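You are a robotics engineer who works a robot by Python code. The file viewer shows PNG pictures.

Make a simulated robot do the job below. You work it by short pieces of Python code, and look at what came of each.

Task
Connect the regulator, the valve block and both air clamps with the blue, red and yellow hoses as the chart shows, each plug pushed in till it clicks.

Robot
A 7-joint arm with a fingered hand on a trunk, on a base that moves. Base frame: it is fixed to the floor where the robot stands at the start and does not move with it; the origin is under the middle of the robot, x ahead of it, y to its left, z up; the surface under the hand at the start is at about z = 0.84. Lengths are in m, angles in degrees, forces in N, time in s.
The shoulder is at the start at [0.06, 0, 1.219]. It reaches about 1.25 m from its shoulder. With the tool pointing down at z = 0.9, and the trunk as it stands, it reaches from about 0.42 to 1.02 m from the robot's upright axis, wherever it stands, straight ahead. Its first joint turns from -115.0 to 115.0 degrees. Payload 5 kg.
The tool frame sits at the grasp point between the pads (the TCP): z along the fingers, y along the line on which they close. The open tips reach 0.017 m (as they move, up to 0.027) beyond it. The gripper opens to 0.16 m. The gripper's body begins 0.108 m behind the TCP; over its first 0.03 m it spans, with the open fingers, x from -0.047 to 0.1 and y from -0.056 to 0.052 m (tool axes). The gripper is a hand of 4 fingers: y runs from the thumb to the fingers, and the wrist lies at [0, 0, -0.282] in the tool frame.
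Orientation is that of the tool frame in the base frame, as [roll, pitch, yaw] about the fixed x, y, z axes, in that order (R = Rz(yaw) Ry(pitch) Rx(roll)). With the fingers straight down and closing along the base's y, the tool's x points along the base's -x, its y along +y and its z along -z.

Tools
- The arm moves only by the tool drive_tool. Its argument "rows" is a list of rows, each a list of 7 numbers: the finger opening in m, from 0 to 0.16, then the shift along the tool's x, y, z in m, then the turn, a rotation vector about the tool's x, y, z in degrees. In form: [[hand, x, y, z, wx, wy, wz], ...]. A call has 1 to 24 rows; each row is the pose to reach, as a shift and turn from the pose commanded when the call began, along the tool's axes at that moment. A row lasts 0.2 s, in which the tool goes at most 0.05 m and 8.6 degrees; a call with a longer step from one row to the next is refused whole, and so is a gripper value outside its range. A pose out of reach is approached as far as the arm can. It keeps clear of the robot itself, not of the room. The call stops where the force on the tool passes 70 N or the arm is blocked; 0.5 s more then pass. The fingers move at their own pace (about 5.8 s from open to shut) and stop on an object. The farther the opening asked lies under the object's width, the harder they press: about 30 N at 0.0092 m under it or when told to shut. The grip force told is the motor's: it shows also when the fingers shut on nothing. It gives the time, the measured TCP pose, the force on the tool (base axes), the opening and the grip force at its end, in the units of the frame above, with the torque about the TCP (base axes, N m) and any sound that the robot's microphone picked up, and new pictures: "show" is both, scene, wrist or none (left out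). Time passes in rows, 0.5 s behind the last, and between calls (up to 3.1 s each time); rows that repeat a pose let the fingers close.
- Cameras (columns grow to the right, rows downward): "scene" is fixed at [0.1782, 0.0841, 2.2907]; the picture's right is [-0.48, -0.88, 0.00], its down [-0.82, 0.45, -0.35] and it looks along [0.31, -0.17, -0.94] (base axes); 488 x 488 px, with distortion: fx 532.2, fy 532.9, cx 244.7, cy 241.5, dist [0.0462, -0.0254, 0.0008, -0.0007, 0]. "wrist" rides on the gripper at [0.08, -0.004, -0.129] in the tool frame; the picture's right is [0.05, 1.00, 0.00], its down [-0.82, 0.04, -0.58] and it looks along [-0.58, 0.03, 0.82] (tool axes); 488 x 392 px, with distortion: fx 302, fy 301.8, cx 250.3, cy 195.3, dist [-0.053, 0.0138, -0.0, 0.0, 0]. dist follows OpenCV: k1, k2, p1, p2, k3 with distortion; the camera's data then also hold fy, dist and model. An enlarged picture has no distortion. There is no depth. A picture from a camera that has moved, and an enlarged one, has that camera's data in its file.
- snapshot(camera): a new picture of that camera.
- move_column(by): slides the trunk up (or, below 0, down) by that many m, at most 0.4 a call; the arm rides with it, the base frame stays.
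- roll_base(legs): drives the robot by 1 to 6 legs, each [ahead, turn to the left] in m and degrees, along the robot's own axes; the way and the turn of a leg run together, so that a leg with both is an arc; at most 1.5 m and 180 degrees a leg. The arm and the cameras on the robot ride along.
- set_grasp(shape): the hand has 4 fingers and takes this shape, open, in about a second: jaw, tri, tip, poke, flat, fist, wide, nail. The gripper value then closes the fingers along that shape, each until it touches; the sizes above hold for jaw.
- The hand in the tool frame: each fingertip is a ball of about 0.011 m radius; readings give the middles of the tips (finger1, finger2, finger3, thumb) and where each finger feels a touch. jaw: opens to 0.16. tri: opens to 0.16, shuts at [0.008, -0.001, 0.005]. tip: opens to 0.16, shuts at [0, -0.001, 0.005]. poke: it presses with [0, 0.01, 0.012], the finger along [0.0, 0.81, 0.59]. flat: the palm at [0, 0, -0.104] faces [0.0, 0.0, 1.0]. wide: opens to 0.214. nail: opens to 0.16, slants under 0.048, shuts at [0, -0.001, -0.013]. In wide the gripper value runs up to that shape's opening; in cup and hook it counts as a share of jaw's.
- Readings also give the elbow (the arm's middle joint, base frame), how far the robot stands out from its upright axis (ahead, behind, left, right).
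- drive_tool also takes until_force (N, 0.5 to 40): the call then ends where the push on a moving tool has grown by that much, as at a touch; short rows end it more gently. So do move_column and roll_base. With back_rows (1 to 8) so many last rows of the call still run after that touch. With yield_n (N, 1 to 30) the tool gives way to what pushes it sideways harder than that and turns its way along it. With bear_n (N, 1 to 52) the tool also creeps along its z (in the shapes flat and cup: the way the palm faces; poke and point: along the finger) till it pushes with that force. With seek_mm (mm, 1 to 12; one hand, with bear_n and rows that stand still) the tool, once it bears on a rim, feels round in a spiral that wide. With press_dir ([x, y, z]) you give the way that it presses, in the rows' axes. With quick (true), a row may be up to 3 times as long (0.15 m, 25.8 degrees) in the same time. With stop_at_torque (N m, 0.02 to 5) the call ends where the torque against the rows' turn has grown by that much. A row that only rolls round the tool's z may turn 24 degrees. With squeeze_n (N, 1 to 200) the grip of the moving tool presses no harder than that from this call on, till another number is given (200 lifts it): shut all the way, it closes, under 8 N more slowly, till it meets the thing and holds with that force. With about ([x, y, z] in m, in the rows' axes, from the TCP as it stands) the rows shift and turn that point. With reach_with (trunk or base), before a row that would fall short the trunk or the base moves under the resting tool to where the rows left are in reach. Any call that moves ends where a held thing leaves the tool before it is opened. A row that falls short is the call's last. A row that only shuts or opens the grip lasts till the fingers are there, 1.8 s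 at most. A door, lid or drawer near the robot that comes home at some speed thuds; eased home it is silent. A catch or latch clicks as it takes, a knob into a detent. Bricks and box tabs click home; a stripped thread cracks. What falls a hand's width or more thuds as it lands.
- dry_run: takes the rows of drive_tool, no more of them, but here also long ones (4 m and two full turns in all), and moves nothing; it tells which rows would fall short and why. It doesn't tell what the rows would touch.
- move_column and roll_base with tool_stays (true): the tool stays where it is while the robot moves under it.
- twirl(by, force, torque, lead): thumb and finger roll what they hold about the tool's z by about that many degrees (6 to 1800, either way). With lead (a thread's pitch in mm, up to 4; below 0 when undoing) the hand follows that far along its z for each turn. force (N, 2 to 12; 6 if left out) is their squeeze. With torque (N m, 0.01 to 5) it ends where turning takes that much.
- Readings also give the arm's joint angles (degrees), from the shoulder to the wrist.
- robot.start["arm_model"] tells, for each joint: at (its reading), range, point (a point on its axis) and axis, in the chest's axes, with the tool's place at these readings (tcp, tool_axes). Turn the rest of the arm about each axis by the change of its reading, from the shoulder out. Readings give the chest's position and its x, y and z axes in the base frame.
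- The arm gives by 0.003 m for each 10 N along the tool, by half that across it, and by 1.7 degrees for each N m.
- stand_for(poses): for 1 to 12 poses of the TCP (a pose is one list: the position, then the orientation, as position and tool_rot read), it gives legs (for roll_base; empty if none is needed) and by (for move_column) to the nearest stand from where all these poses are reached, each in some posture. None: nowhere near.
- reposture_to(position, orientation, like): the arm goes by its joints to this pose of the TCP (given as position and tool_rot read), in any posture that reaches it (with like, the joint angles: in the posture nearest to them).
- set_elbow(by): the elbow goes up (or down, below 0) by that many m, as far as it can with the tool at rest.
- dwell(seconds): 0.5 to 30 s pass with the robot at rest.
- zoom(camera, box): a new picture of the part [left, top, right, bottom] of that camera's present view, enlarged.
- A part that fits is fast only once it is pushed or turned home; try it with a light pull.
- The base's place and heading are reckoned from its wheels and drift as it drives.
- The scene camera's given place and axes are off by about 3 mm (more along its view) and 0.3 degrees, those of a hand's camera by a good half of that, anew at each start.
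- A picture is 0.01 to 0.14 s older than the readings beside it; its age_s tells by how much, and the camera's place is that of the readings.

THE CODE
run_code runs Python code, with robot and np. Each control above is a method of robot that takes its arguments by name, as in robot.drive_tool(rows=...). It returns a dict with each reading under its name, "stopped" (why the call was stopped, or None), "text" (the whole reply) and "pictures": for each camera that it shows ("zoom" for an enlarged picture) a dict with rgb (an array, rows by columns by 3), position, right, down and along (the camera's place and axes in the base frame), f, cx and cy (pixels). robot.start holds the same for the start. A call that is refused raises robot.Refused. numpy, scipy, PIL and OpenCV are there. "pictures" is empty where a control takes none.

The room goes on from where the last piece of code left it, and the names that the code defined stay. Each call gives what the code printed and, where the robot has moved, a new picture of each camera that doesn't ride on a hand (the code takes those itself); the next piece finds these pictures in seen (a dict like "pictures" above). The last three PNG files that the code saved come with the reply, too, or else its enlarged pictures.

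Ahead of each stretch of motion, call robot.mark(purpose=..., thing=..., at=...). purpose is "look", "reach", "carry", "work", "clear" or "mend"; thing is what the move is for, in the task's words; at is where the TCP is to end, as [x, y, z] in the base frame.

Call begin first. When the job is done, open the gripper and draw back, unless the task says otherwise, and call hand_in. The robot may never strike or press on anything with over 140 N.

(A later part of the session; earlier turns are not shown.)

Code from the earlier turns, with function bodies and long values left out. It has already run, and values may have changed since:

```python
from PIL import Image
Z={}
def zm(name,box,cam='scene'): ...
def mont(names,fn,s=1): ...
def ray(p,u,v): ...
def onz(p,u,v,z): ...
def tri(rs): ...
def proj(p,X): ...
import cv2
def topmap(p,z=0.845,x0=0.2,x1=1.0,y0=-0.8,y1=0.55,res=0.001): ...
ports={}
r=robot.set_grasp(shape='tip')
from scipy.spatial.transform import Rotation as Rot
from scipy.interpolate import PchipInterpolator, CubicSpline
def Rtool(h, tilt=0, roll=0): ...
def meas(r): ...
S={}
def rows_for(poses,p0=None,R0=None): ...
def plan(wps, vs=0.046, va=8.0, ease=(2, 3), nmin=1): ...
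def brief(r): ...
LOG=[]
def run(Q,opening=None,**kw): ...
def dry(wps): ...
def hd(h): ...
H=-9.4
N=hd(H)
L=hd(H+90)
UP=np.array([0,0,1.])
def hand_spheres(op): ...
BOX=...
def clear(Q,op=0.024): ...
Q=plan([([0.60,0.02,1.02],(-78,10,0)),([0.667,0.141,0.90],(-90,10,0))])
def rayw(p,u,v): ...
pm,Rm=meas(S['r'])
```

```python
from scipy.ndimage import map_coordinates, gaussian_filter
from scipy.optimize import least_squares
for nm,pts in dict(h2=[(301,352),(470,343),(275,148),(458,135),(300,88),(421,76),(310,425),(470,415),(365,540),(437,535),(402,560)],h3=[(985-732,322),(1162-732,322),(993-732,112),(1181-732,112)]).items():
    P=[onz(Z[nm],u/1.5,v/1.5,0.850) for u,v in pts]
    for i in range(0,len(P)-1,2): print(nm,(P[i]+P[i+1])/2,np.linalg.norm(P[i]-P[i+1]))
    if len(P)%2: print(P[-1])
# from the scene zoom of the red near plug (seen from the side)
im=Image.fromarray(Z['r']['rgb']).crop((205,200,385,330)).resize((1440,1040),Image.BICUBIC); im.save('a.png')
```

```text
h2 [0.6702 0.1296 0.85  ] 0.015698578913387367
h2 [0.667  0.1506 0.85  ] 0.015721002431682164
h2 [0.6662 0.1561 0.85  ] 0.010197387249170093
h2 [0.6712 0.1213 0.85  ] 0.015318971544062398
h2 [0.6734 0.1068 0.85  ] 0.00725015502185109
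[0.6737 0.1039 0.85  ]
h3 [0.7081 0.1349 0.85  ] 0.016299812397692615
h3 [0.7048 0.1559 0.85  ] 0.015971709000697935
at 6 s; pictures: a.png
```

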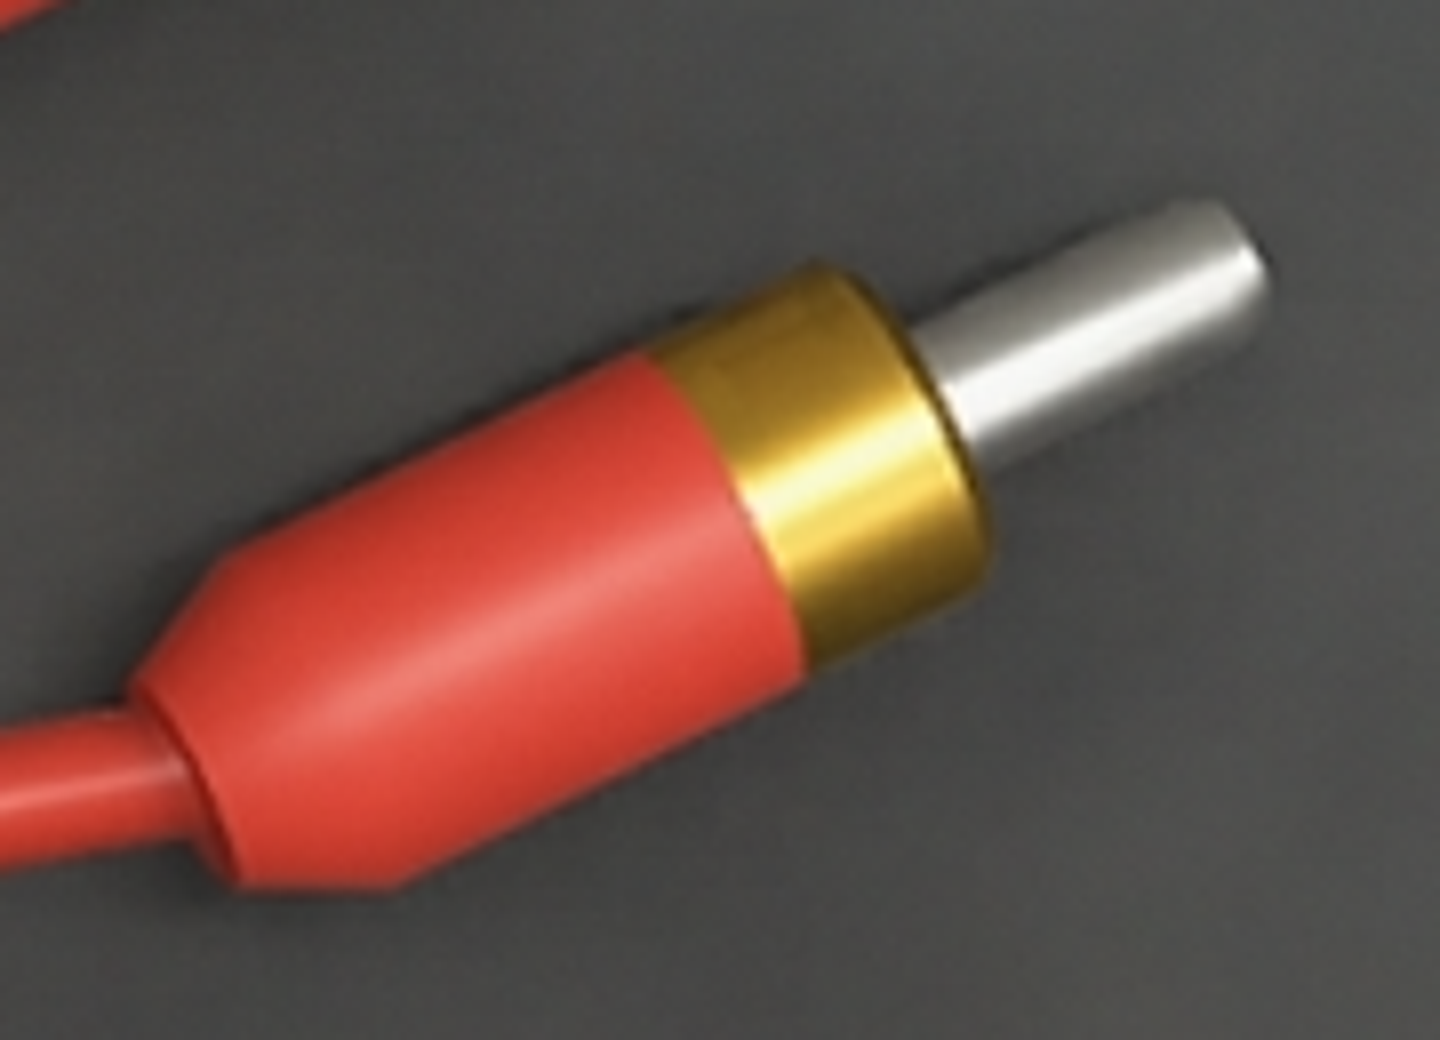

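```python
def rebase(rot=True):
    p,R=meas(S['r']); S['p']=p
    if rot: S['R']=R
rebase()
zs=np.r_[np.linspace(0.895,0.865,7),0.863,0.8615,0.860,0.859,0.858,0.857,0.856]
xs=np.interp(zs,[0.857,0.8605,0.864,0.9],[0.6631,0.6651,0.6661,0.6661])
ys=np.interp(zs,[0.87,0.9],[0.1415,0.1435])
Q=np.array([[x,y,z,-90,10,0] for x,y,z in zip(xs,ys,zs)])
robot.mark(purpose='reach',thing='yellow hose, first plug',at=[0.663,0.1415,0.857])
run(Q,until_force=2.5)
Z['w']=robot.snapshot(camera='wrist')['pictures']['wrist']; zm('g1',[185,105,365,250],'wrist')
mont(['w','g1'],'a.png',1.5)
```

```text
STOPPED
{'time_s': 8.9, 'stopped': "stopped in row 14: the force on the tool changed by as much as was asked; the commanded pose now lies on the row's line, as far along as the tool got", 'position': [0.6639, 0.14, 0.8587], 'tool_rot': [179.9, 9.9, 89.7], 'wrist_force': [0.1, 0.4, 1.5], 'ft_torque': [-0.04, 0.01, -0.01], 'opening': 0.0245, 'grasp_force': 0.0, 'joint angles': [-7.3, 47.2, 12.9, 107.5, -35.4, 34.0, 47.6]}
   fingertips: [[0.03, 0.1215, -0.0131], [0.0002, 0.0218, 0.0059], [-0.0298, 0.121, -0.0131], [-0.0002, -0.0252, 0.0034]]
   touch: [-, -, -, [0.0081, -0.0285, 0.0191]]
   elbow: [0.4514, 0.0574, 1.5277]
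   joints allow a turn about the tool's z of: [200.0, -240.0]
   stopped in row 14: the force on the tool changed by as much as was asked; the commanded pose now lies on the row's line, as far along as the tool got
  err [0. 0. 0.] [ 0.0997 -0.0988 -0.2827]
at 9 s; pictures: scene, a.png
```

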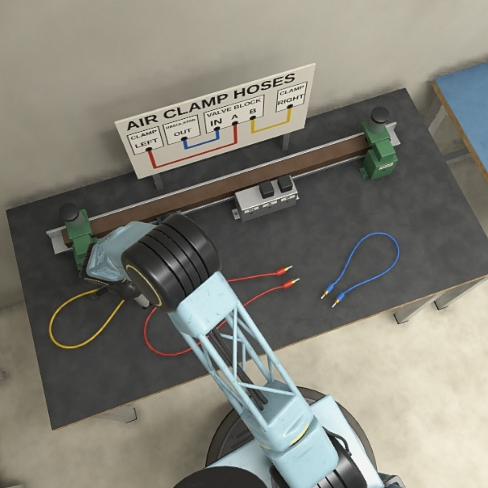

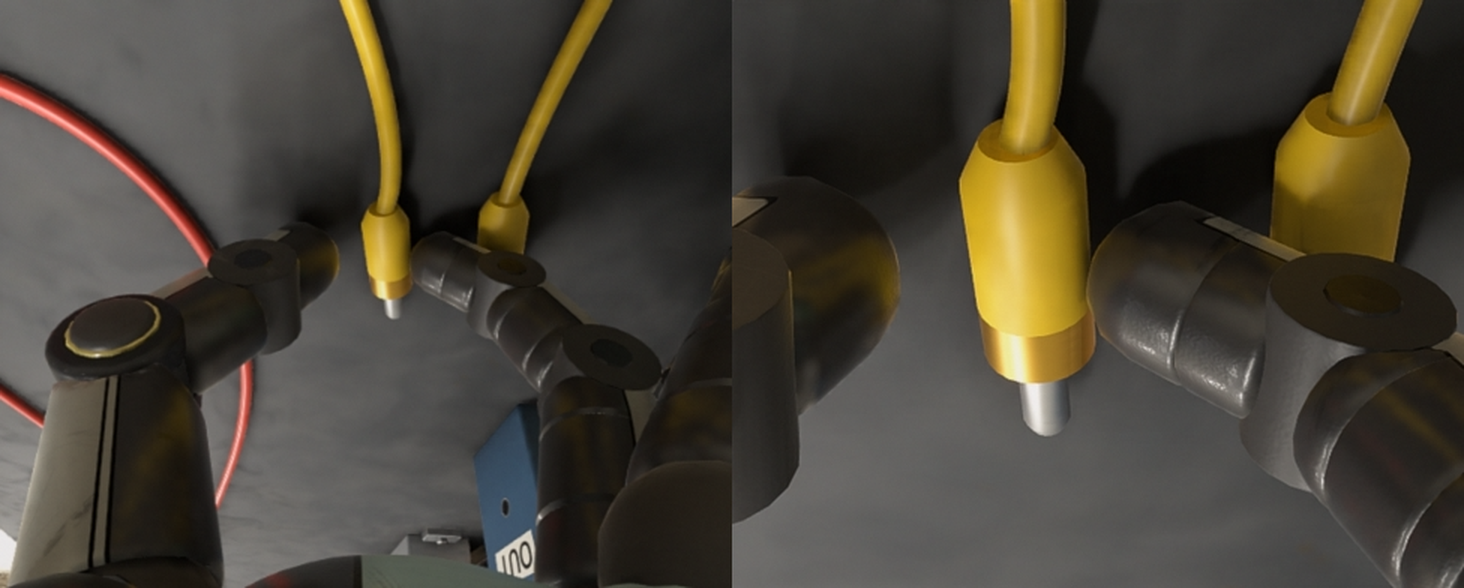

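```python
zm('g2',[208,130,308,216],'wrist')
SH=dict(r=0.008,rp=0.0037,rr=0.0052,sb=-0.0085,ss=-0.030,sr=-0.036,sp=0.014,st=0.016,rt=0.0027)
def axis_of(yaw,pitch):
    y,p=np.radians([yaw,pitch]); return np.array([np.cos(y)*np.cos(p),np.sin(y)*np.cos(p),np.sin(p)])
def projN(p,X):
    X=X-p['position']; z=X@p['along']
    return np.stack([p['cx']+p['f']*(X@p['right'])/z,p['cy']+p['f']*(X@p['down'])/z],-1)
def model_pts(p,x,sh):
    c=x[:3]; a=axis_of(*x[3:5]); v=p['position']-c; v=v-(v@a)*a; D=np.linalg.norm(v); e1=v/D; e2=np.cross(a,e1)
    P=[];T=[]
    def line(r,s0,s1,n):
        ph=np.arccos(r/D)
        for sg in(1,-1):
            for s in np.linspace(s0,s1,n): P.append(c+a*s+r*(np.cos(ph)*e1+sg*np.sin(ph)*e2)); T.append(a)
    def arc(r,s,angs):
        for t in np.radians(angs): P.append(c+a*s+r*(np.cos(t)*e1+np.sin(t)*e2)); T.append(-np.sin(t)*e1+np.cos(t)*e2)
    line(sh['r'],sh['ss']+0.001,-0.001,24)
    line(sh['rp'],0.0085,sh['sp']-0.0005,8)
    arc(sh['r'],sh['sb'],np.linspace(-65,65,16)); arc(sh['r'],0,np.linspace(-70,70,20))
    arc(sh['rr'],sh['sr'],np.r_[np.linspace(-60,60,12)])
    arc(sh['rt'],sh['st'],np.linspace(-35,35,6))
    return np.array(P),np.array(T)
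def edges(p,P,T,k,sig=1.0):
    im=p.setdefault('_f%g'%sig,gaussian_filter(p['rgb'].astype(float),(sig,sig,0)))
    u=projN(p,P); t=projN(p,P+T*1e-4)-u; t/=np.linalg.norm(t,axis=1)[:,None]; n=np.stack([-t[:,1],t[:,0]],1)
    ds=np.arange(-k,k+.01,0.25); G=u[:,None]+n[:,None]*ds[None,:,None]
    V=np.stack([map_coordinates(im[...,c],[G[...,1],G[...,0]],order=3,mode='nearest') for c in range(3)],-1)
    g=np.linalg.norm(np.gradient(V,0.25,axis=1),axis=-1); i=g.argmax(1); gm=g.max(1)
    ok=(i>0)&(i<len(ds)-1)&(gm>3)&(u[:,0]>2)&(u[:,1]>2)&(u[:,0]<im.shape[1]-2)&(u[:,1]<im.shape[0]-2)
    return u+n*ds[i][:,None],n,ok
def fit_plug(ps,x0,free=(),sh=None,ks=(8,5,3,2.5),prior=None):
    sh=dict(sh or SH); x=np.r_[x0,[sh[k] for k in free]]; sc=np.r_[[1e-3]*3,1,1,[1e-3]*len(free)]
    def shp(x): return {**sh,**dict(zip(free,x[5:]))}
    for k in ks:
        E=[edges(p,*model_pts(p,x,shp(x)),k) for p in ps]
        def res(x):
            r=np.concatenate([(((projN(p,model_pts(p,x,shp(x))[0])-e)*n).sum(1))[ok] for p,(e,n,ok) in zip(ps,E)])
            return r if prior is None else np.r_[r,prior(x)]
        o=least_squares(res,x,x_scale=sc,loss='soft_l1' if k>4 else 'cauchy',f_scale=0.6); x=o.x
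    print('fit n',len(o.fun),'med',np.median(np.abs(o.fun)).round(2),'rms',np.sqrt((o.fun**2).mean()).round(2))
    return x[:5],shp(x)
def overlay(p,pts,s=2):
    im=cv2.resize(np.ascontiguousarray(p['rgb']),None,fx=s,fy=s,interpolation=cv2.INTER_CUBIC)
    for u in projN(p,pts): cv2.circle(im,(int(round((u[0]+.5)*s-.5)),int(round((u[1]+.5)*s-.5))),1,(0,255,255),-1)
    return im
def dircam(p,X): X=X-p['position']; return X/np.linalg.norm(X)
x1,sh1=fit_plug([Z['h2']],np.r_[0.6715,0.1199,0.848,-81.5,0],free=('rp','rr','sb','sr','st'),prior=lambda x:[x[4]*20]); print(x1,sh1)
x2,sh2=fit_plug([Z['g2']],x1,free=('rp','rr','sb','sr','st'),ks=(16,10,5,3,2.5),prior=lambda x:[x[4]*20]); print(x2,sh2)
print(tri([(Z['h2']['position'],dircam(Z['h2'],x1[:3])),(Z['g2']['position'],dircam(Z['g2'],x2[:3]))]))
Image.fromarray(np.hstack([overlay(Z['h2'],model_pts(Z['h2'],x1,sh1)[0])[:,200:800],overlay(Z['g2'],model_pts(Z['g2'],x2,sh2)[0])[:,200:800]])).save('a.png')
pm,Rm=meas(S['r']); print('cam in tool',Rm.T@(Z['w']['position']-pm), Rm.T@Z['w']['right'],Rm.T@Z['w']['down'],Rm.T@Z['w']['along'])
```

```text
fit n 108 med 0.47 rms 0.74
[  0.6715   0.1214   0.849  -80.6363   0.0001] {'r': 0.008, 'rp': np.float64(0.0030206528414831735), 'rr': np.float64(0.004351581925889726), 'sb': np.float64(-0.009010388444034845), 'ss': -0.03, 'sr': np.float64(-0.03453654331187242), 'sp': 0.014, 'st': np.float64(0.016693587624457273), 'rt': 0.0027}
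code12:13: RuntimeWarning: invalid value encountered in arccos
  ph=np.arccos(r/D)
fit n 109 med 0.04 rms 0.34
[  0.6707   0.1201   0.8487 -81.6608  -0.0005] {'r': 0.008, 'rp': np.float64(0.003596655454116772), 'rr': np.float64(0.004983263215198607), 'sb': np.float64(-0.008947068694902688), 'ss': -0.03, 'sr': np.float64(-0.03495527925460768), 'sp': 0.014, 'st': np.float64(0.016940637775873367), 'rt': 0.0027}
(array([0.6708, 0.1242, 0.8528]), [0.0004829713449920327, 0.00048297134499182055])
cam in tool [ 0.0787 -0.004  -0.1296] [0.0516 0.9986 0.0011] [-0.8152  0.0427 -0.5775] [-0.5768  0.0289  0.8165]
at 9 s; pictures: a.png
```

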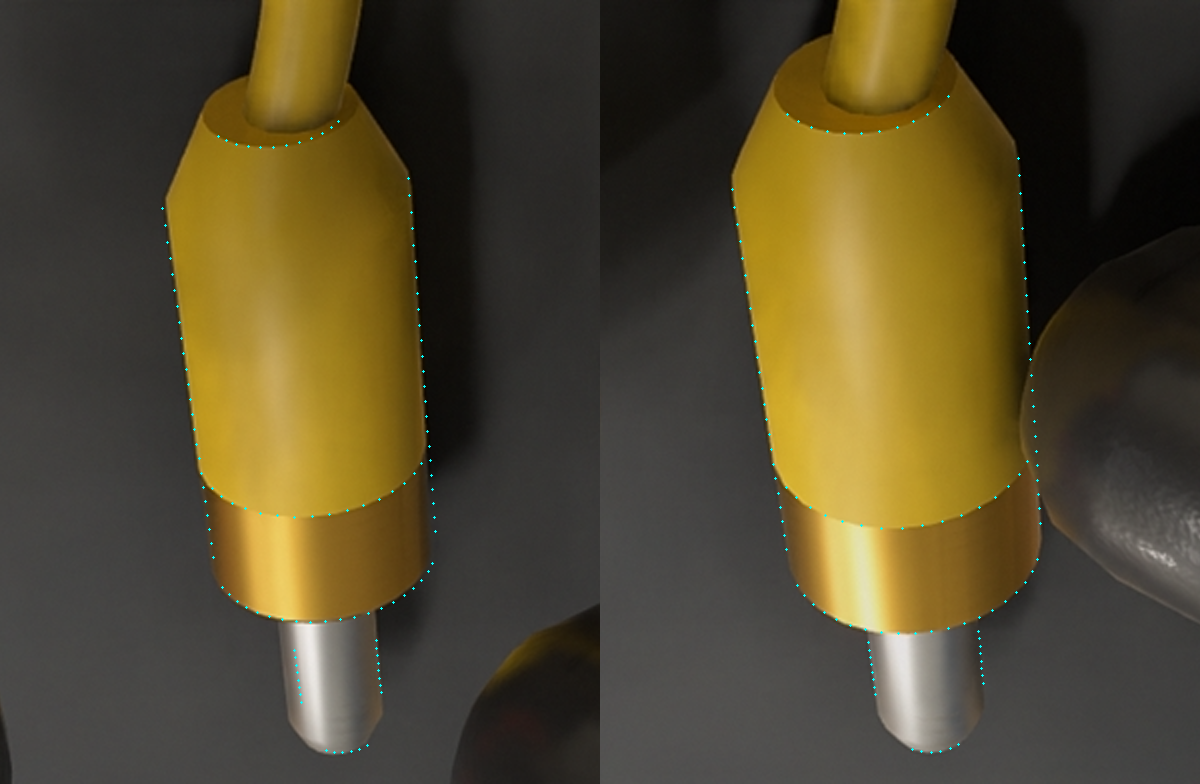

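```python
SH.update(rp=0.0036,rr=0.005,sb=-0.009,sr=-0.035,ss=-0.029,st=0.017)
r=robot.drive_tool(rows=[[0,0,0.001,0,0,0,0],[0,0,0.002,0,0,0,0],[0,0,0.003,0,0,0,0],[0,0,0.003,0,0,0,0]],squeeze_n=20); S['r']=r; brief(r); S['open']=0; rebase()
zm('g1',[185,105,365,250],'wrist'); zm('g2',[195,130,295,216],'wrist')
mont(['g1','g2'],'a.png',1.5)
```

```text
{'time_s': 11.0, 'stopped': None, 'position': [0.6668, 0.1402, 0.8592], 'tool_rot': [179.9, 9.9, 89.7], 'wrist_force': [-0.2, -0.1, 0.3], 'ft_torque': [0.0, 0.0, 0.0], 'opening': 0.0104, 'grasp_force': 20.1, 'joint angles': [-7.3, 47.4, 12.9, 107.1, -35.3, 34.2, 47.4]}
   fingertips: [[0.0302, 0.1022, 0.0015], [0.0006, 0.0118, 0.0055], [-0.0293, 0.1022, 0.001], [0.0, -0.0169, 0.0029]]
   touch: [-, [-0.0005, 0.0055, 0.0087], -, [0.0013, -0.009, 0.0062]]
   elbow: [0.4518, 0.0571, 1.5258]
   joints allow a turn about the tool's z of: [200.0, -240.0]
at 11 s; pictures: scene, a.png
```

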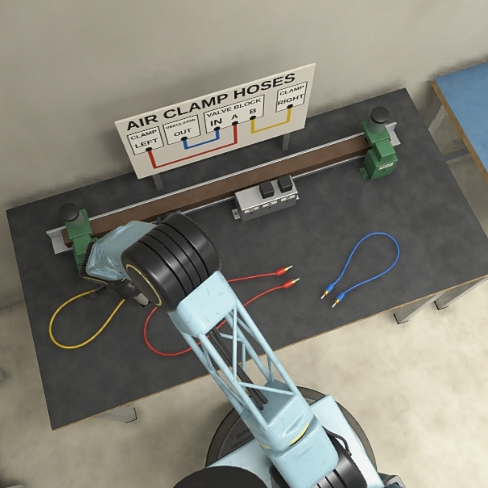

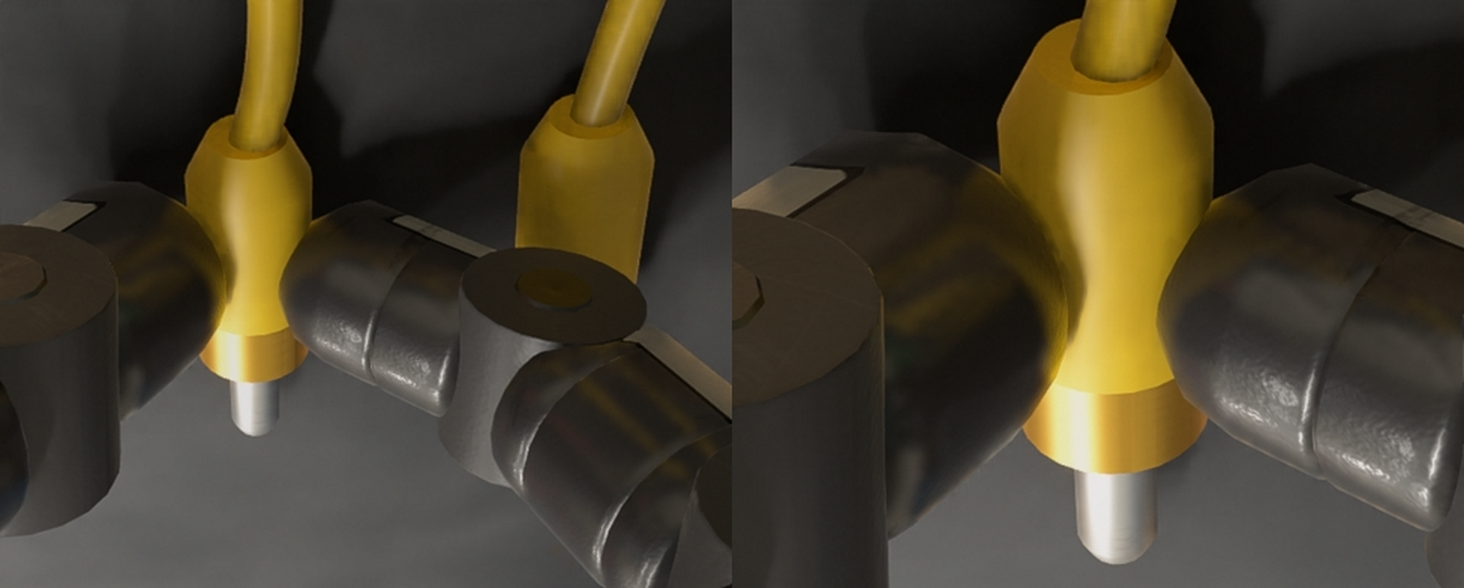

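```python
CAMP=np.array([0.0792,-0.0044,-0.1293]); 
_r=np.array([0.0513,0.9987,0.0]); _a=np.array([-0.5768,0.0296,0.8164]); _a/=np.linalg.norm(_a); _r-=(_r@_a)*_a; _r/=np.linalg.norm(_r); _d=np.cross(_a,_r)
def in_hand(p,ang=(0,10,0)):
    # the same picture, in a level frame that rides on the hand (x along the plug), origin at the TCP
    R=Rtool(*ang); q=dict(p); q.update(position=R@CAMP,right=R@_r,down=R@_d,along=R@_a); return q
XH=np.array([0.021,-0.002,-0.0105,0,0])
def plug_in_hand(name='g2',x0=None,ks=(12,8,5,3,2.5)):
    global XH
    p=in_hand(zm(name,[195,130,295,216],'wrist'))
    XH,_=fit_plug([p],XH if x0 is None else x0,ks=ks); print('in hand',XH,'tip',XH[:3]+0.017*axis_of(*XH[3:]),'grip',XH[:3]-0.02*axis_of(*XH[3:]))
    return overlay(p,model_pts(p,XH,SH)[0])[:,150:850]
o1=plug_in_hand()
tgt=ports['RIGHT']-N*0.05+UP*0.0105
robot.mark(purpose='carry',thing='yellow hose plug to clamp RIGHT',at=tgt.tolist())
p0=S['p'].copy()
run(np.array([np.r_[p0+d,-90,10,0] for d in ([0,0,.003],[0,0,.009],[-.001,0,.017],[-.003,0,.026],[-.005,-.001,.034])]))
o2=plug_in_hand()
Image.fromarray(np.hstack([o1,o2])).save('a.png')
Z['w']=robot.snapshot(camera='wrist')['pictures']['wrist']; mont(['w'],'b.png',1.5)
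```

```text
fit n 70 med 0.05 rms 0.35
in hand [ 0.0191 -0.0012 -0.0098  3.7015 -0.0787] tip [ 0.0361 -0.0001 -0.0098] grip [-0.0008 -0.0025 -0.0098]
{'time_s': 12.4, 'stopped': None, 'position': [0.6624, 0.139, 0.8931], 'tool_rot': [180.0, 10.3, 90.1], 'wrist_force': [-1.7, 0.3, 0.0], 'ft_torque': [0.0, 0.02, 0.02], 'opening': 0.0104, 'grasp_force': 20.0, 'joint angles': [-6.6, 43.9, 14.0, 108.3, -34.0, 36.7, 45.7]}
   fingertips: [[0.0303, 0.0967, 0.0041], [0.0006, 0.0118, 0.0055], [-0.0304, 0.0969, 0.0042], [0.0, -0.0169, 0.0029]]
   touch: [-, [-0.0003, 0.0053, 0.0082], -, [0.0009, -0.0093, 0.0066]]
   elbow: [0.4333, 0.0526, 1.5496]
   joints allow a turn about the tool's z of: [210.0, -240.0]
  err [ 0.0006 -0.0002 -0.0001] [-0.3    -0.0003  0.1   ]
fit n 76 med 0.24 rms 0.41
in hand [ 0.0195 -0.0012 -0.0101  3.7004  0.4139] tip [ 0.0365 -0.0001 -0.0099] grip [-0.0004 -0.0025 -0.0102]
at 12 s; pictures: scene, a.png, b.png
```

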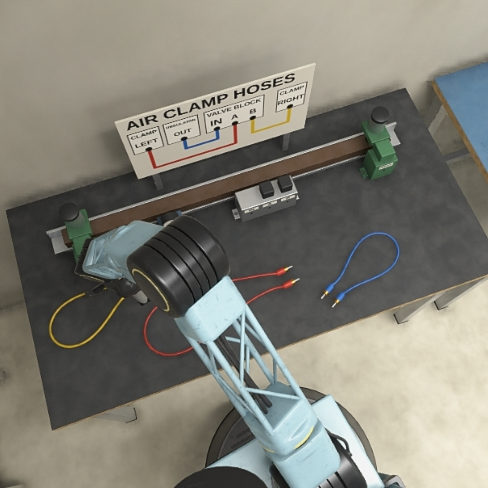

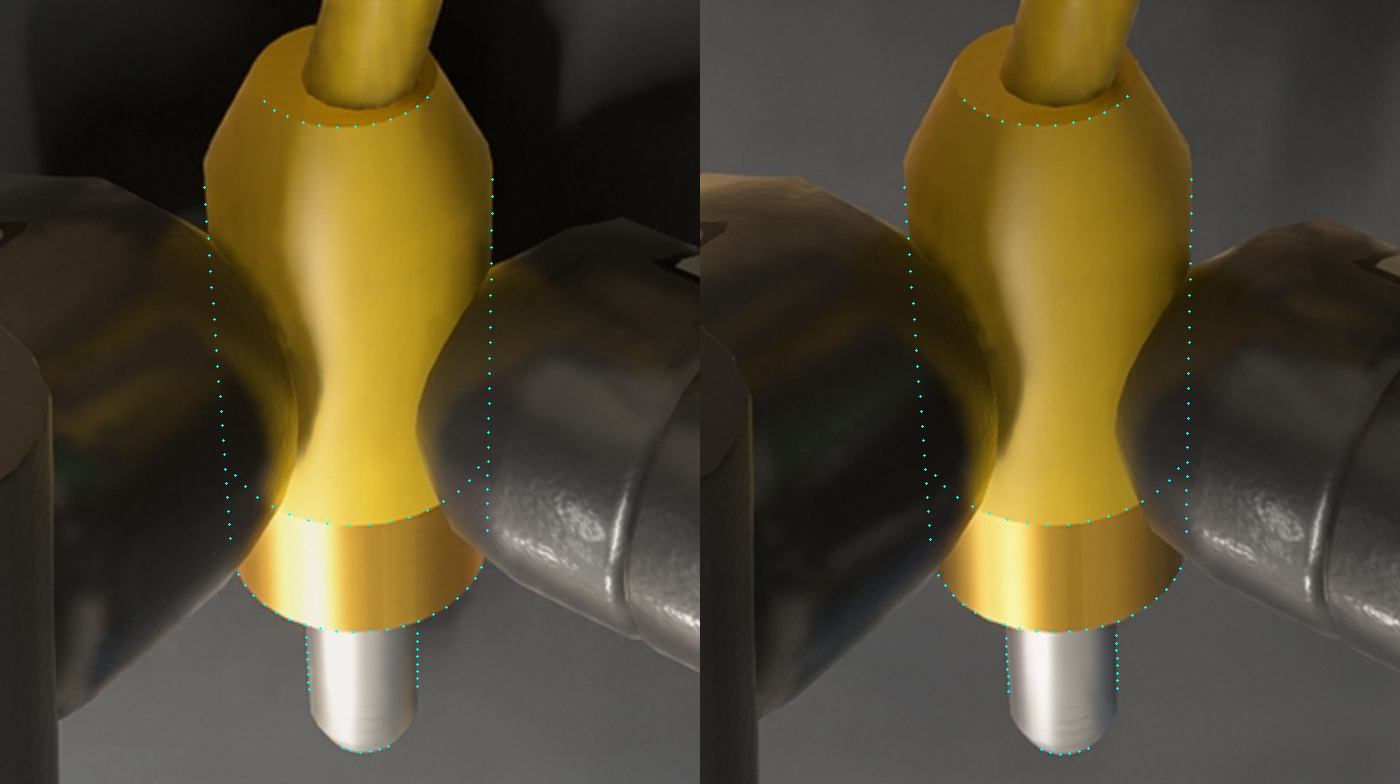

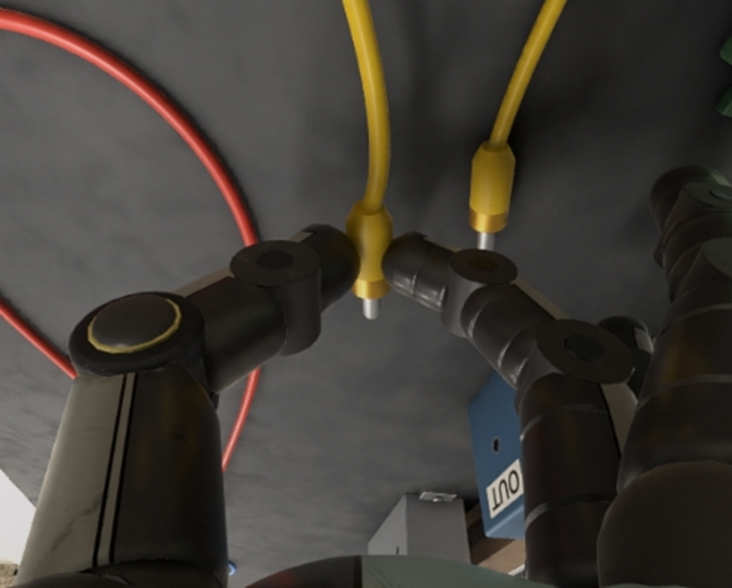

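```python
def hand_spheres(op,idle=None):
    s=[]
    def chain(pts,r):
        pts=np.array(pts,float)
        for a,b in zip(pts[:-1],pts[1:]):
            for t in np.linspace(0,1,5): s.append(np.r_[a+(b-a)*t,r])
    k=0 if op>0.02 else 1
    for x in(-0.03,0.03):
        A=np.array([(x,0.04,-0.115),(x,0.085,-0.075),(x,0.11,-0.043),(x,0.1215,-0.0131),(x,0.125,-0.009)]); B=np.array([(x,0.04,-0.115),(x,0.08,-0.065),(x,0.095,-0.025),(x,0.097,0.004),(x,0.099,0.009)])
        chain(A+(B-A)*k,0.012)
    chain([(0,0.04,-0.115),(0,0.049+op/6,-0.053),(0,0.029+op*.4,-0.015),(0,0.009+op/2,0.006)],0.012)
    chain([(0,-0.04,-0.115),(0,-0.057-op/6,-0.053),(0,-0.027-op*.4,-0.021),(0,-0.013-op/2,0.004)],0.014)
    for x in(-0.035,0.035): chain([(x,-0.04,-0.118),(x,0.04,-0.118)],0.016)
    chain([(0.085,-0.03,-0.125),(0.085,0.03,-0.125)],0.02)
    return np.array(s)
def pose_for(tip,roll=0,tilt0=10):
    # hand pose that lays the held plug along the port's axis with the pin's tip at 'tip'
    R0=Rtool(0,tilt0,0); a=R0.T@axis_of(*XH[3:]); t=R0.T@(XH[:3]+0.017*axis_of(*XH[3:]))
    o=least_squares(lambda v:Rtool(v[0],v[1],roll)@a-N,[H,tilt0]); ang=(o.x[0],o.x[1],roll)
    return np.array(tip)-Rtool(*ang)@t,ang
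pp,aa=pose_for(ports['RIGHT']-0.014*N); print(pp,aa)
Q=plan([([0.61,0.04,0.935],(-86,10,0)),([0.565,-0.25,0.94],(-70,10,0)),([0.56,-0.55,0.915],(-24,10,0)),(pp,aa)],vs=0.042)
c=clear(Q,0.01); print(c)
if c[0][0]>0.004:
    run(Q)
    Z['w']=robot.snapshot(camera='wrist')['pictures']['wrist']
    o=plug_in_hand(); zm('port',[205,175,290,243],'wrist')
    Image.fromarray(o).save('a.png'); mont(['w','port'],'b.png',1.5)
```

```text
[ 0.5866 -0.6237  0.8962] (np.float64(-13.100333824298824), np.float64(9.585274773873111), 0)
((0.0114, 'A', [-0.03, 0.099, 0.009]), 13, 22)
{'time_s': 17.4, 'stopped': None, 'position': [0.5865, -0.6239, 0.8979], 'tool_rot': [-180.0, 9.8, 166.9], 'wrist_force': [0.9, 0.3, -0.2], 'ft_torque': [0.0, 0.01, 0.0], 'opening': 0.0098, 'grasp_force': 19.9, 'joint angles': [77.6, 62.6, 43.1, 82.4, -46.4, 44.8, -99.4]}
   fingertips: [[0.0303, 0.0937, 0.0044], [-0.0002, 0.0129, 0.0052], [-0.0292, 0.094, 0.0048], [0.0, -0.0169, 0.0029]]
   touch: [-, [-0.0003, 0.0062, 0.0076], -, [0.0014, -0.0075, 0.0077]]
   elbow: [0.1884, -0.4409, 1.4201]
   joints allow a turn about the tool's z of: [340.0, -80.0]
  err [-0.0001 -0.0002  0.0017] [-0.0487 -0.2091  0.0003]
fit n 57 med 0.08 rms 0.24
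in hand [ 0.0194 -0.001  -0.01    2.8784  0.307 ] tip [ 0.0364 -0.0002 -0.0099] grip [-0.0006 -0.002  -0.0101]
at 17 s; pictures: scene, a.png, b.png
```

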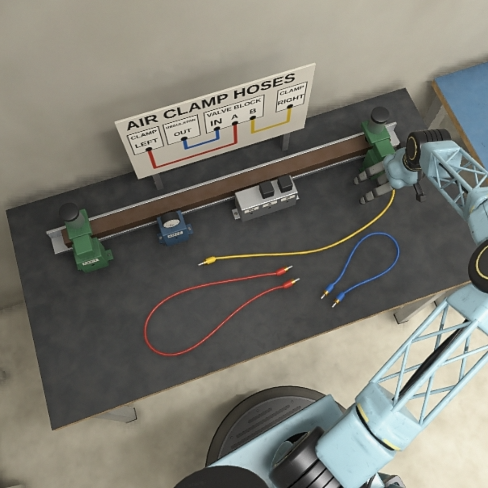

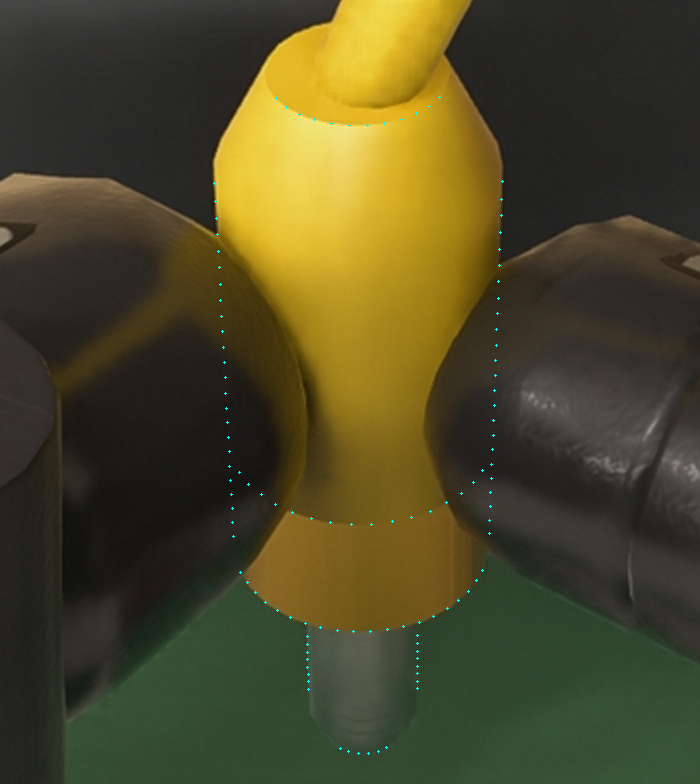

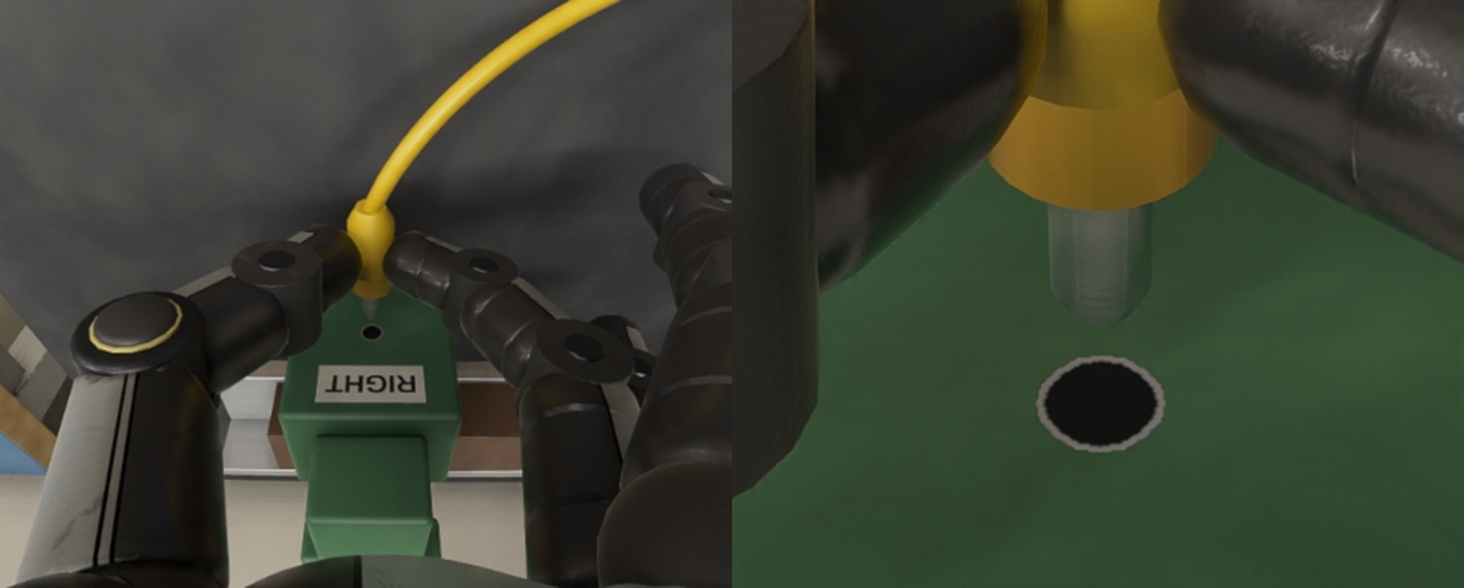

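```python
def find_ring(p,X):
    u0=proj(p,X); im=gaussian_filter(p['rgb'].astype(float),(1,1,0)); g=im.mean(2)
    rad=0.0046*p['f']/((X-p['position'])@p['along'])
    # the dark disc
    from scipy import ndimage as ndi
    sm=ndi.uniform_filter(g,int(rad*0.8)); yy,xx=np.mgrid[:g.shape[0],:g.shape[1]]
    sm=np.where(np.hypot(xx-u0[0],yy-u0[1])<rad*1.1,sm,999); v,u=np.unravel_index(sm.argmin(),sm.shape)
    lab,_=ndi.label(g<sm.min()+14); m=lab==lab[v,u]; c=np.array([xx[m].mean(),yy[m].mean()])
    C=np.cov(np.stack([xx[m],yy[m]])); Lc=np.linalg.cholesky(C)*2; pts=[]
    for t in np.linspace(0,2*np.pi,90,endpoint=False):
        d=Lc@[np.cos(t),np.sin(t)]; ss=np.linspace(0.9,1.35,91); P=c+ss[:,None]*d
        val=map_coordinates(im[...,0],[P[:,1],P[:,0]],order=1); w=np.maximum(0,val-(max(val[-1],val[0])+val.max())/2)
        if w.sum()>0: pts.append((P*w[:,None]).sum(0)/w.sum())
    return np.array(pts)
def ring3d(p,pts,dn):
    P=[]
    for u in pts:
        o,d=ray(p,*u); P.append(o+d*(dn-o@N)/(d@N))
    P=np.array(P); q=np.stack([P@L,P[:,2]],1)
    o=least_squares(lambda v:np.hypot(*(q-v[:2]).T)-v[2],np.r_[q.mean(0),0.0045],loss='soft_l1',f_scale=5e-5)
    return N*dn+L*o.x[0]+UP*o.x[1],o.x[2],np.std(o.fun)
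pts=find_ring(Z['port'],ports['RIGHT']); 
for dn in(0.7305,0.7315,0.7325): print(dn,ring3d(Z['port'],pts,dn))
hc=ring3d(Z['port'],pts,0.7315)[0]; rw=(Z['port']['position'],dircam(Z['port'],hc))
for rs in([rw,ray(Z['w_cr'],254.5,179.5)],[rw,ray(Z['cr'],760-488,351)]):
    x,e=tri(rs); print(x,e,x@N)
def hand2base(p):
    q=in_hand(p); A=np.stack([p['right'],p['down'],p['along']],1)@np.stack([q['right'],q['down'],q['along']],0); return A,p['position']-A@q['position']
A,b=hand2base(Z['port']); tip=A@(XH[:3]+0.017*axis_of(*XH[3:]))+b; ax=A@axis_of(*XH[3:])
print('tip',tip,tip@N,tip@L,'axis',np.degrees(np.arctan2(ax[1],ax[0])),np.degrees(np.arcsin(ax[2])),'hole l',hc@L,'tcp',b)
zm('face',[175,185,320,301],'wrist'); mont(['face'],'a.png',2.5)
```

```text
0.7305 (array([ 0.6353, -0.6349,  0.8857]), np.float64(0.004499374380085439), np.float64(6.197765237195567e-05))
0.7315 (array([ 0.6363, -0.6351,  0.8849]), np.float64(0.0045291148339325436), np.float64(6.23875029094913e-05))
0.7325 (array([ 0.6373, -0.6353,  0.884 ]), np.float64(0.0045588551072097945), np.float64(6.279735265211023e-05))
[ 0.6379 -0.6353  0.8835] [0.00015170358284316956, 0.00015170358284314104] 0.7331064375618378
[ 0.6362 -0.635   0.8849] [6.714668544617439e-05, 6.714668544586193e-05] 0.7313840121282588
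tip [ 0.6205 -0.6322  0.8886] 0.7154311043989728 -0.5223606760510163 axis -10.02710959920794 -0.0019288753851984656 hole l -0.5226539318748112 tcp [ 0.5852 -0.6239  0.8987]
at 17 s; pictures: a.png
```

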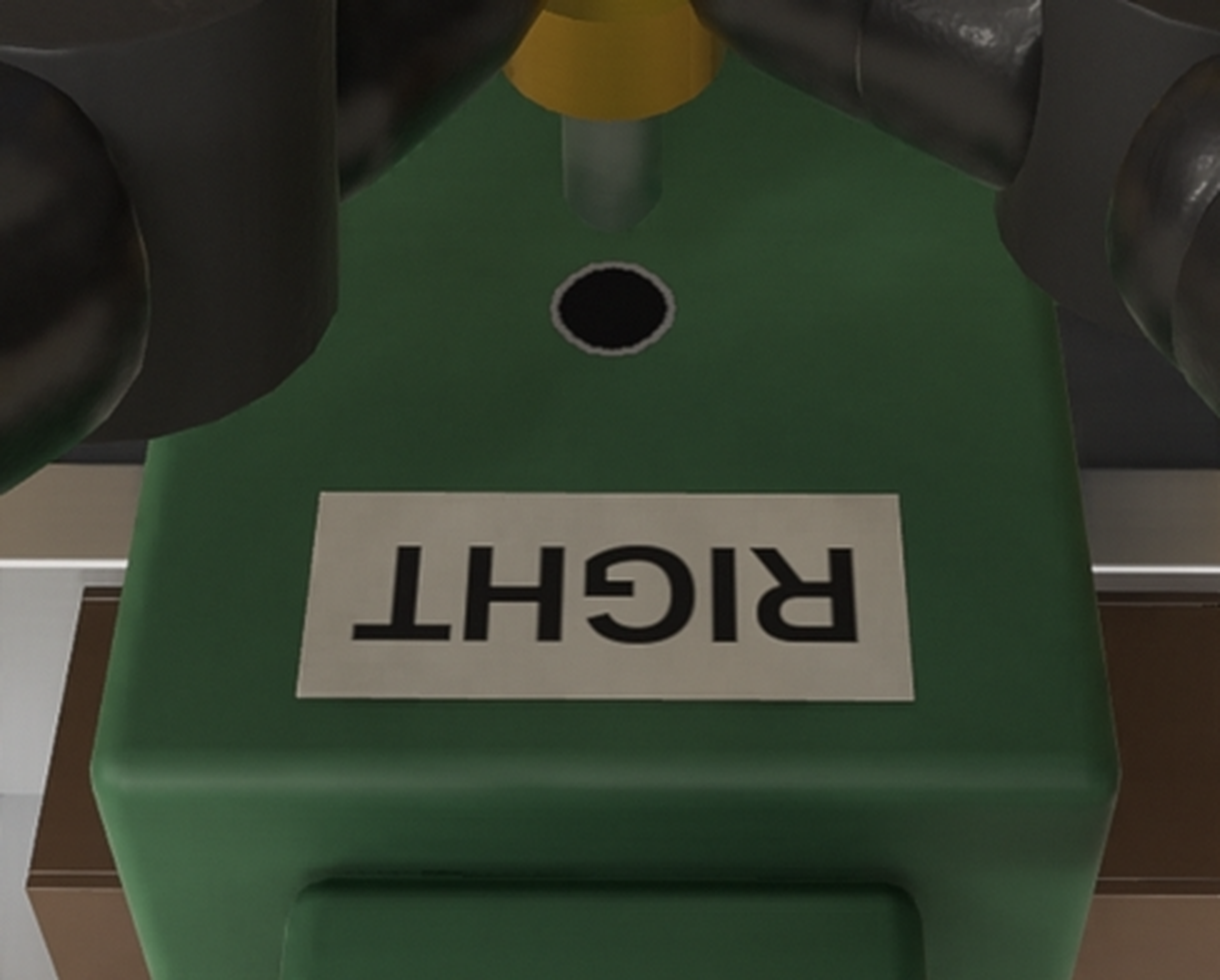

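```python
def onface(p,u,v,dn):
    o,d=ray(p,u,v); return o+d*(dn-o@N)/(d@N)
def fit_label(p,dn,lz):
    lz=np.array(lz,float)  # l0,l1,z0,z1
    for k in(6,3,2):
        new=[]
        for i in range(4):
            t=np.linspace(0.1,0.9,25)
            if i<2: P=N*dn+L*lz[i]+UP*(lz[2]+t*(lz[3]-lz[2]))[:,None]; T=np.tile(UP,(25,1))
            else: P=N*dn+UP*lz[i]+L*(lz[0]+t*(lz[1]-lz[0]))[:,None]; T=np.tile(L,(25,1))
            e,n,ok=edges(p,P,T,k if p['f']<2500 else 2); X=np.array([onface(p,*q,dn) for q in e[ok]])
            new.append(np.median(X@L) if i<2 else np.median(X[:,2]))
        lz=np.array(new)
    return lz,lz[1]-lz[0],lz[3]-lz[2]
def lz_from(p,a,b,dn):
    a=onface(p,*a,dn); b=onface(p,*b,dn); return sorted([a@L,b@L])+sorted([a[2],b[2]])
print(fit_label(Z['face'],0.7315,lz_from(Z['face'],(320/2.5,492/2.5),(914/2.5,700/2.5),0.7315)))
print(fit_label(Z['w_cr'],0.7315,lz_from(Z['w_cr'],(309,250),(187,198),0.7315)))
print(fit_label(Z['cr'],0.7315,lz_from(Z['cr'],(733-488,326),(816-488,317),0.7315)))
print([onface(Z['face'],u/2.5,v/2.5,0.7315) for u,v in[(320,492),(899,494),(297,697),(914,700)]])
```

```text
(array([-0.544 , -0.5013,  0.9025,  0.9199]), np.float64(0.04267606686036263), np.float64(0.017338851706168334))
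(array([-0.5436, -0.5016,  0.903 ,  0.9203]), np.float64(0.042033802633056894), np.float64(0.017279234273798072))
(array([-0.5432, -0.5012,  0.9029,  0.9201]), np.float64(0.04205650022493057), np.float64(0.017184094218156032))
[array([ 0.6328, -0.6561,  0.9026]), array([ 0.6398, -0.614 ,  0.9026]), array([ 0.6329, -0.656 ,  0.9199]), array([ 0.6398, -0.6141,  0.9199])]
at 17 s; pictures: none, as the robot has not moved
```

```python
robot.mark(purpose='work',thing='yellow hose plug into clamp RIGHT',at=(S['p']+N*0.031).tolist())
p0=S['p'].copy(); a0=S['ang'].copy(); pm0=meas(S['r'])[0]
corr=-0.002*UP-0.0006*L
ns=np.r_[0.002,0.005,0.008,0.0105,0.012+0.0012*np.arange(19)]
Q=np.array([np.r_[p0+N*n+corr*min(1,n/0.008),a0+np.array([0.5,0,0])*min(1,n/0.008)] for n in ns])
r=run(Q,until_force=6); print('went',(meas(r)[0]-pm0)@N,(meas(r)[0]-pm0)@L,(meas(r)[0]-pm0)[2])
o=plug_in_hand(); zm('port',[205,165,290,233],'wrist')
Image.fromarray(np.hstack([o,cv2.resize(Z['port']['rgb'],None,fx=2,fy=2)])).save('a.png')
```

```text
STOPPED
{'time_s': 19.7, 'stopped': 'stopped in row 11: the held thing left the tool; the commanded pose is now the measured one', 'position': [0.605, -0.627, 0.8956], 'tool_rot': [-179.9, 9.7, 167.4], 'wrist_force': [-0.4, -0.6, 0.4], 'ft_torque': [0.03, 0.0, -0.03], 'opening': 0.004, 'grasp_force': 0.1, 'joint angles': [76.3, 64.4, 44.0, 79.4, -47.1, 46.4, -99.6]}
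   fingertips: [[0.0307, 0.1122, -0.0065], [-0.0001, 0.0078, 0.0052], [-0.0299, 0.1148, -0.0071], [0.0002, -0.0145, 0.0031]]
   elbow: [0.1991, -0.4438, 1.4052]
   joints allow a turn about the tool's z of: [340.0, -80.0]
   stopped in row 11: the held thing left the tool; the commanded pose is now the measured one
  err [0. 0. 0.] [-0.1212 -0.0905 -0.0164]
went 0.01875789547267792 -3.684339951159015e-05 -0.0023000000000000798
fit n 21 med 0.51 rms 1.08
in hand [ 0.0085 -0.0021  0.0003  4.0332 -3.6411] tip [ 0.0255 -0.0009 -0.0008] grip [-0.0114 -0.0035  0.0016]
at 20 s; pictures: scene, a.png
```

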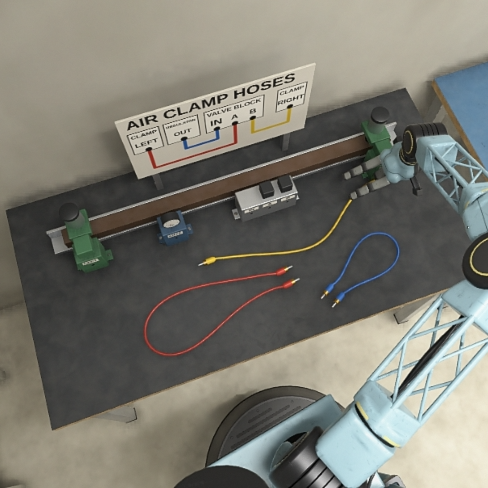

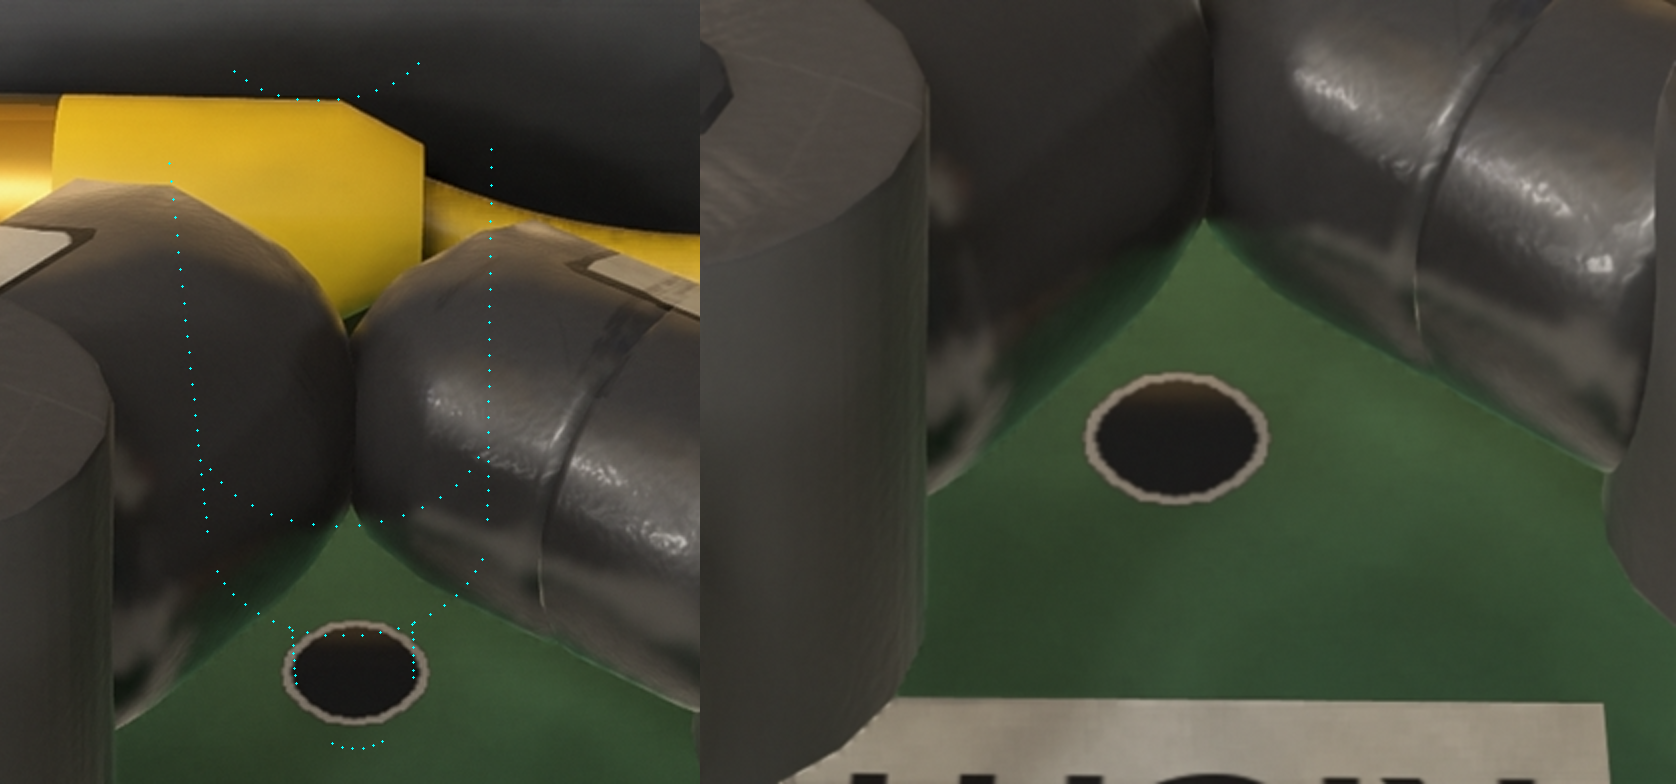

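```python
print(S['r']['text'])
Z['w']=robot.snapshot(camera='wrist')['pictures']['wrist']; zm('d1',[150,90,330,235],'wrist'); zm('s',[330,130,430,230])
mont(['w','d1'],'a.png',1.5); mont(['s'],'b.png',1.5)
pts=find_ring(Z['port'],np.array([0.6363,-0.635,0.8855]))
for dn in(0.7295,0.7305,0.7315): print(dn,ring3d(Z['port'],pts,dn))
XH=np.array([0.0194,-0.001,-0.01,2.8784,0.307])
A,b=hand2base(Z['port']); tip=A@(XH[:3]+0.017*axis_of(*XH[3:]))+b; print(tip,tip@N,tip@L,b)
zm('face',[170,180,325,305],'wrist')
print(fit_label(Z['face'],0.7315,[-0.544,-0.5013,0.9025,0.9199]))
zm('all',[0,40,488,450]); Image.fromarray(topmap(Z['all'])).save('c.png')
```

```text
time_s: 19.7
position: [0.605, -0.627, 0.8956]
tool_rot: [-179.9, 9.7, 167.4]
wrist_force: [-0.4, -0.6, 0.4]
ft_torque: [0.03, 0.0, -0.03]
opening: 0.004
grasp_force: 0.1
shape: tip
fingertips: [[0.0307, 0.1122, -0.0065], [-0.0001, 0.0078, 0.0052], [-0.0299, 0.1148, -0.0071], [0.0002, -0.0145, 0.0031]]
joint angles: [76.3, 64.4, 44.0, 79.4, -47.1, 46.4, -99.6]
elbow: [0.1991, -0.4438, 1.4052]
joints allow a turn about the tool's z of: [340.0, -80.0]
trunk travel left (down, up): [-0.574, 0.416]
robot x, y, heading: [-0.0012, 0.0036, -0.1]
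stands out: [0.673, 0.31, 0.35, 0.7]
chest position: [0.0001, -0.0, 1.2197]
chest axes: [[1.0, 0.0, 0.0], [0.0, 1.0, 0.0003], [0.0, -0.0003, 1.0]]
stopped in row 11: the held thing left the tool; the commanded pose is now the measured one
0.7295 (array([ 0.6344, -0.6345,  0.8871]), np.float64(0.0043858770159661015), np.float64(6.705675200509458e-05))
0.7305 (array([ 0.6354, -0.6347,  0.8862]), np.float64(0.004419812446233373), np.float64(6.757600548417979e-05))
0.7315 (array([ 0.6364, -0.6349,  0.8852]), np.float64(0.004453747529508332), np.float64(6.809526083888436e-05))
[ 0.6417 -0.635   0.8856] 0.7367595269937067 -0.5216816021760269 [ 0.6062 -0.6269  0.8956]
(array([-0.5435, -0.5013,  0.9027,  0.9198]), np.float64(0.04221279372710196), np.float64(0.0170682859581055))
at 20 s; pictures: a.png, b.png, c.png
```

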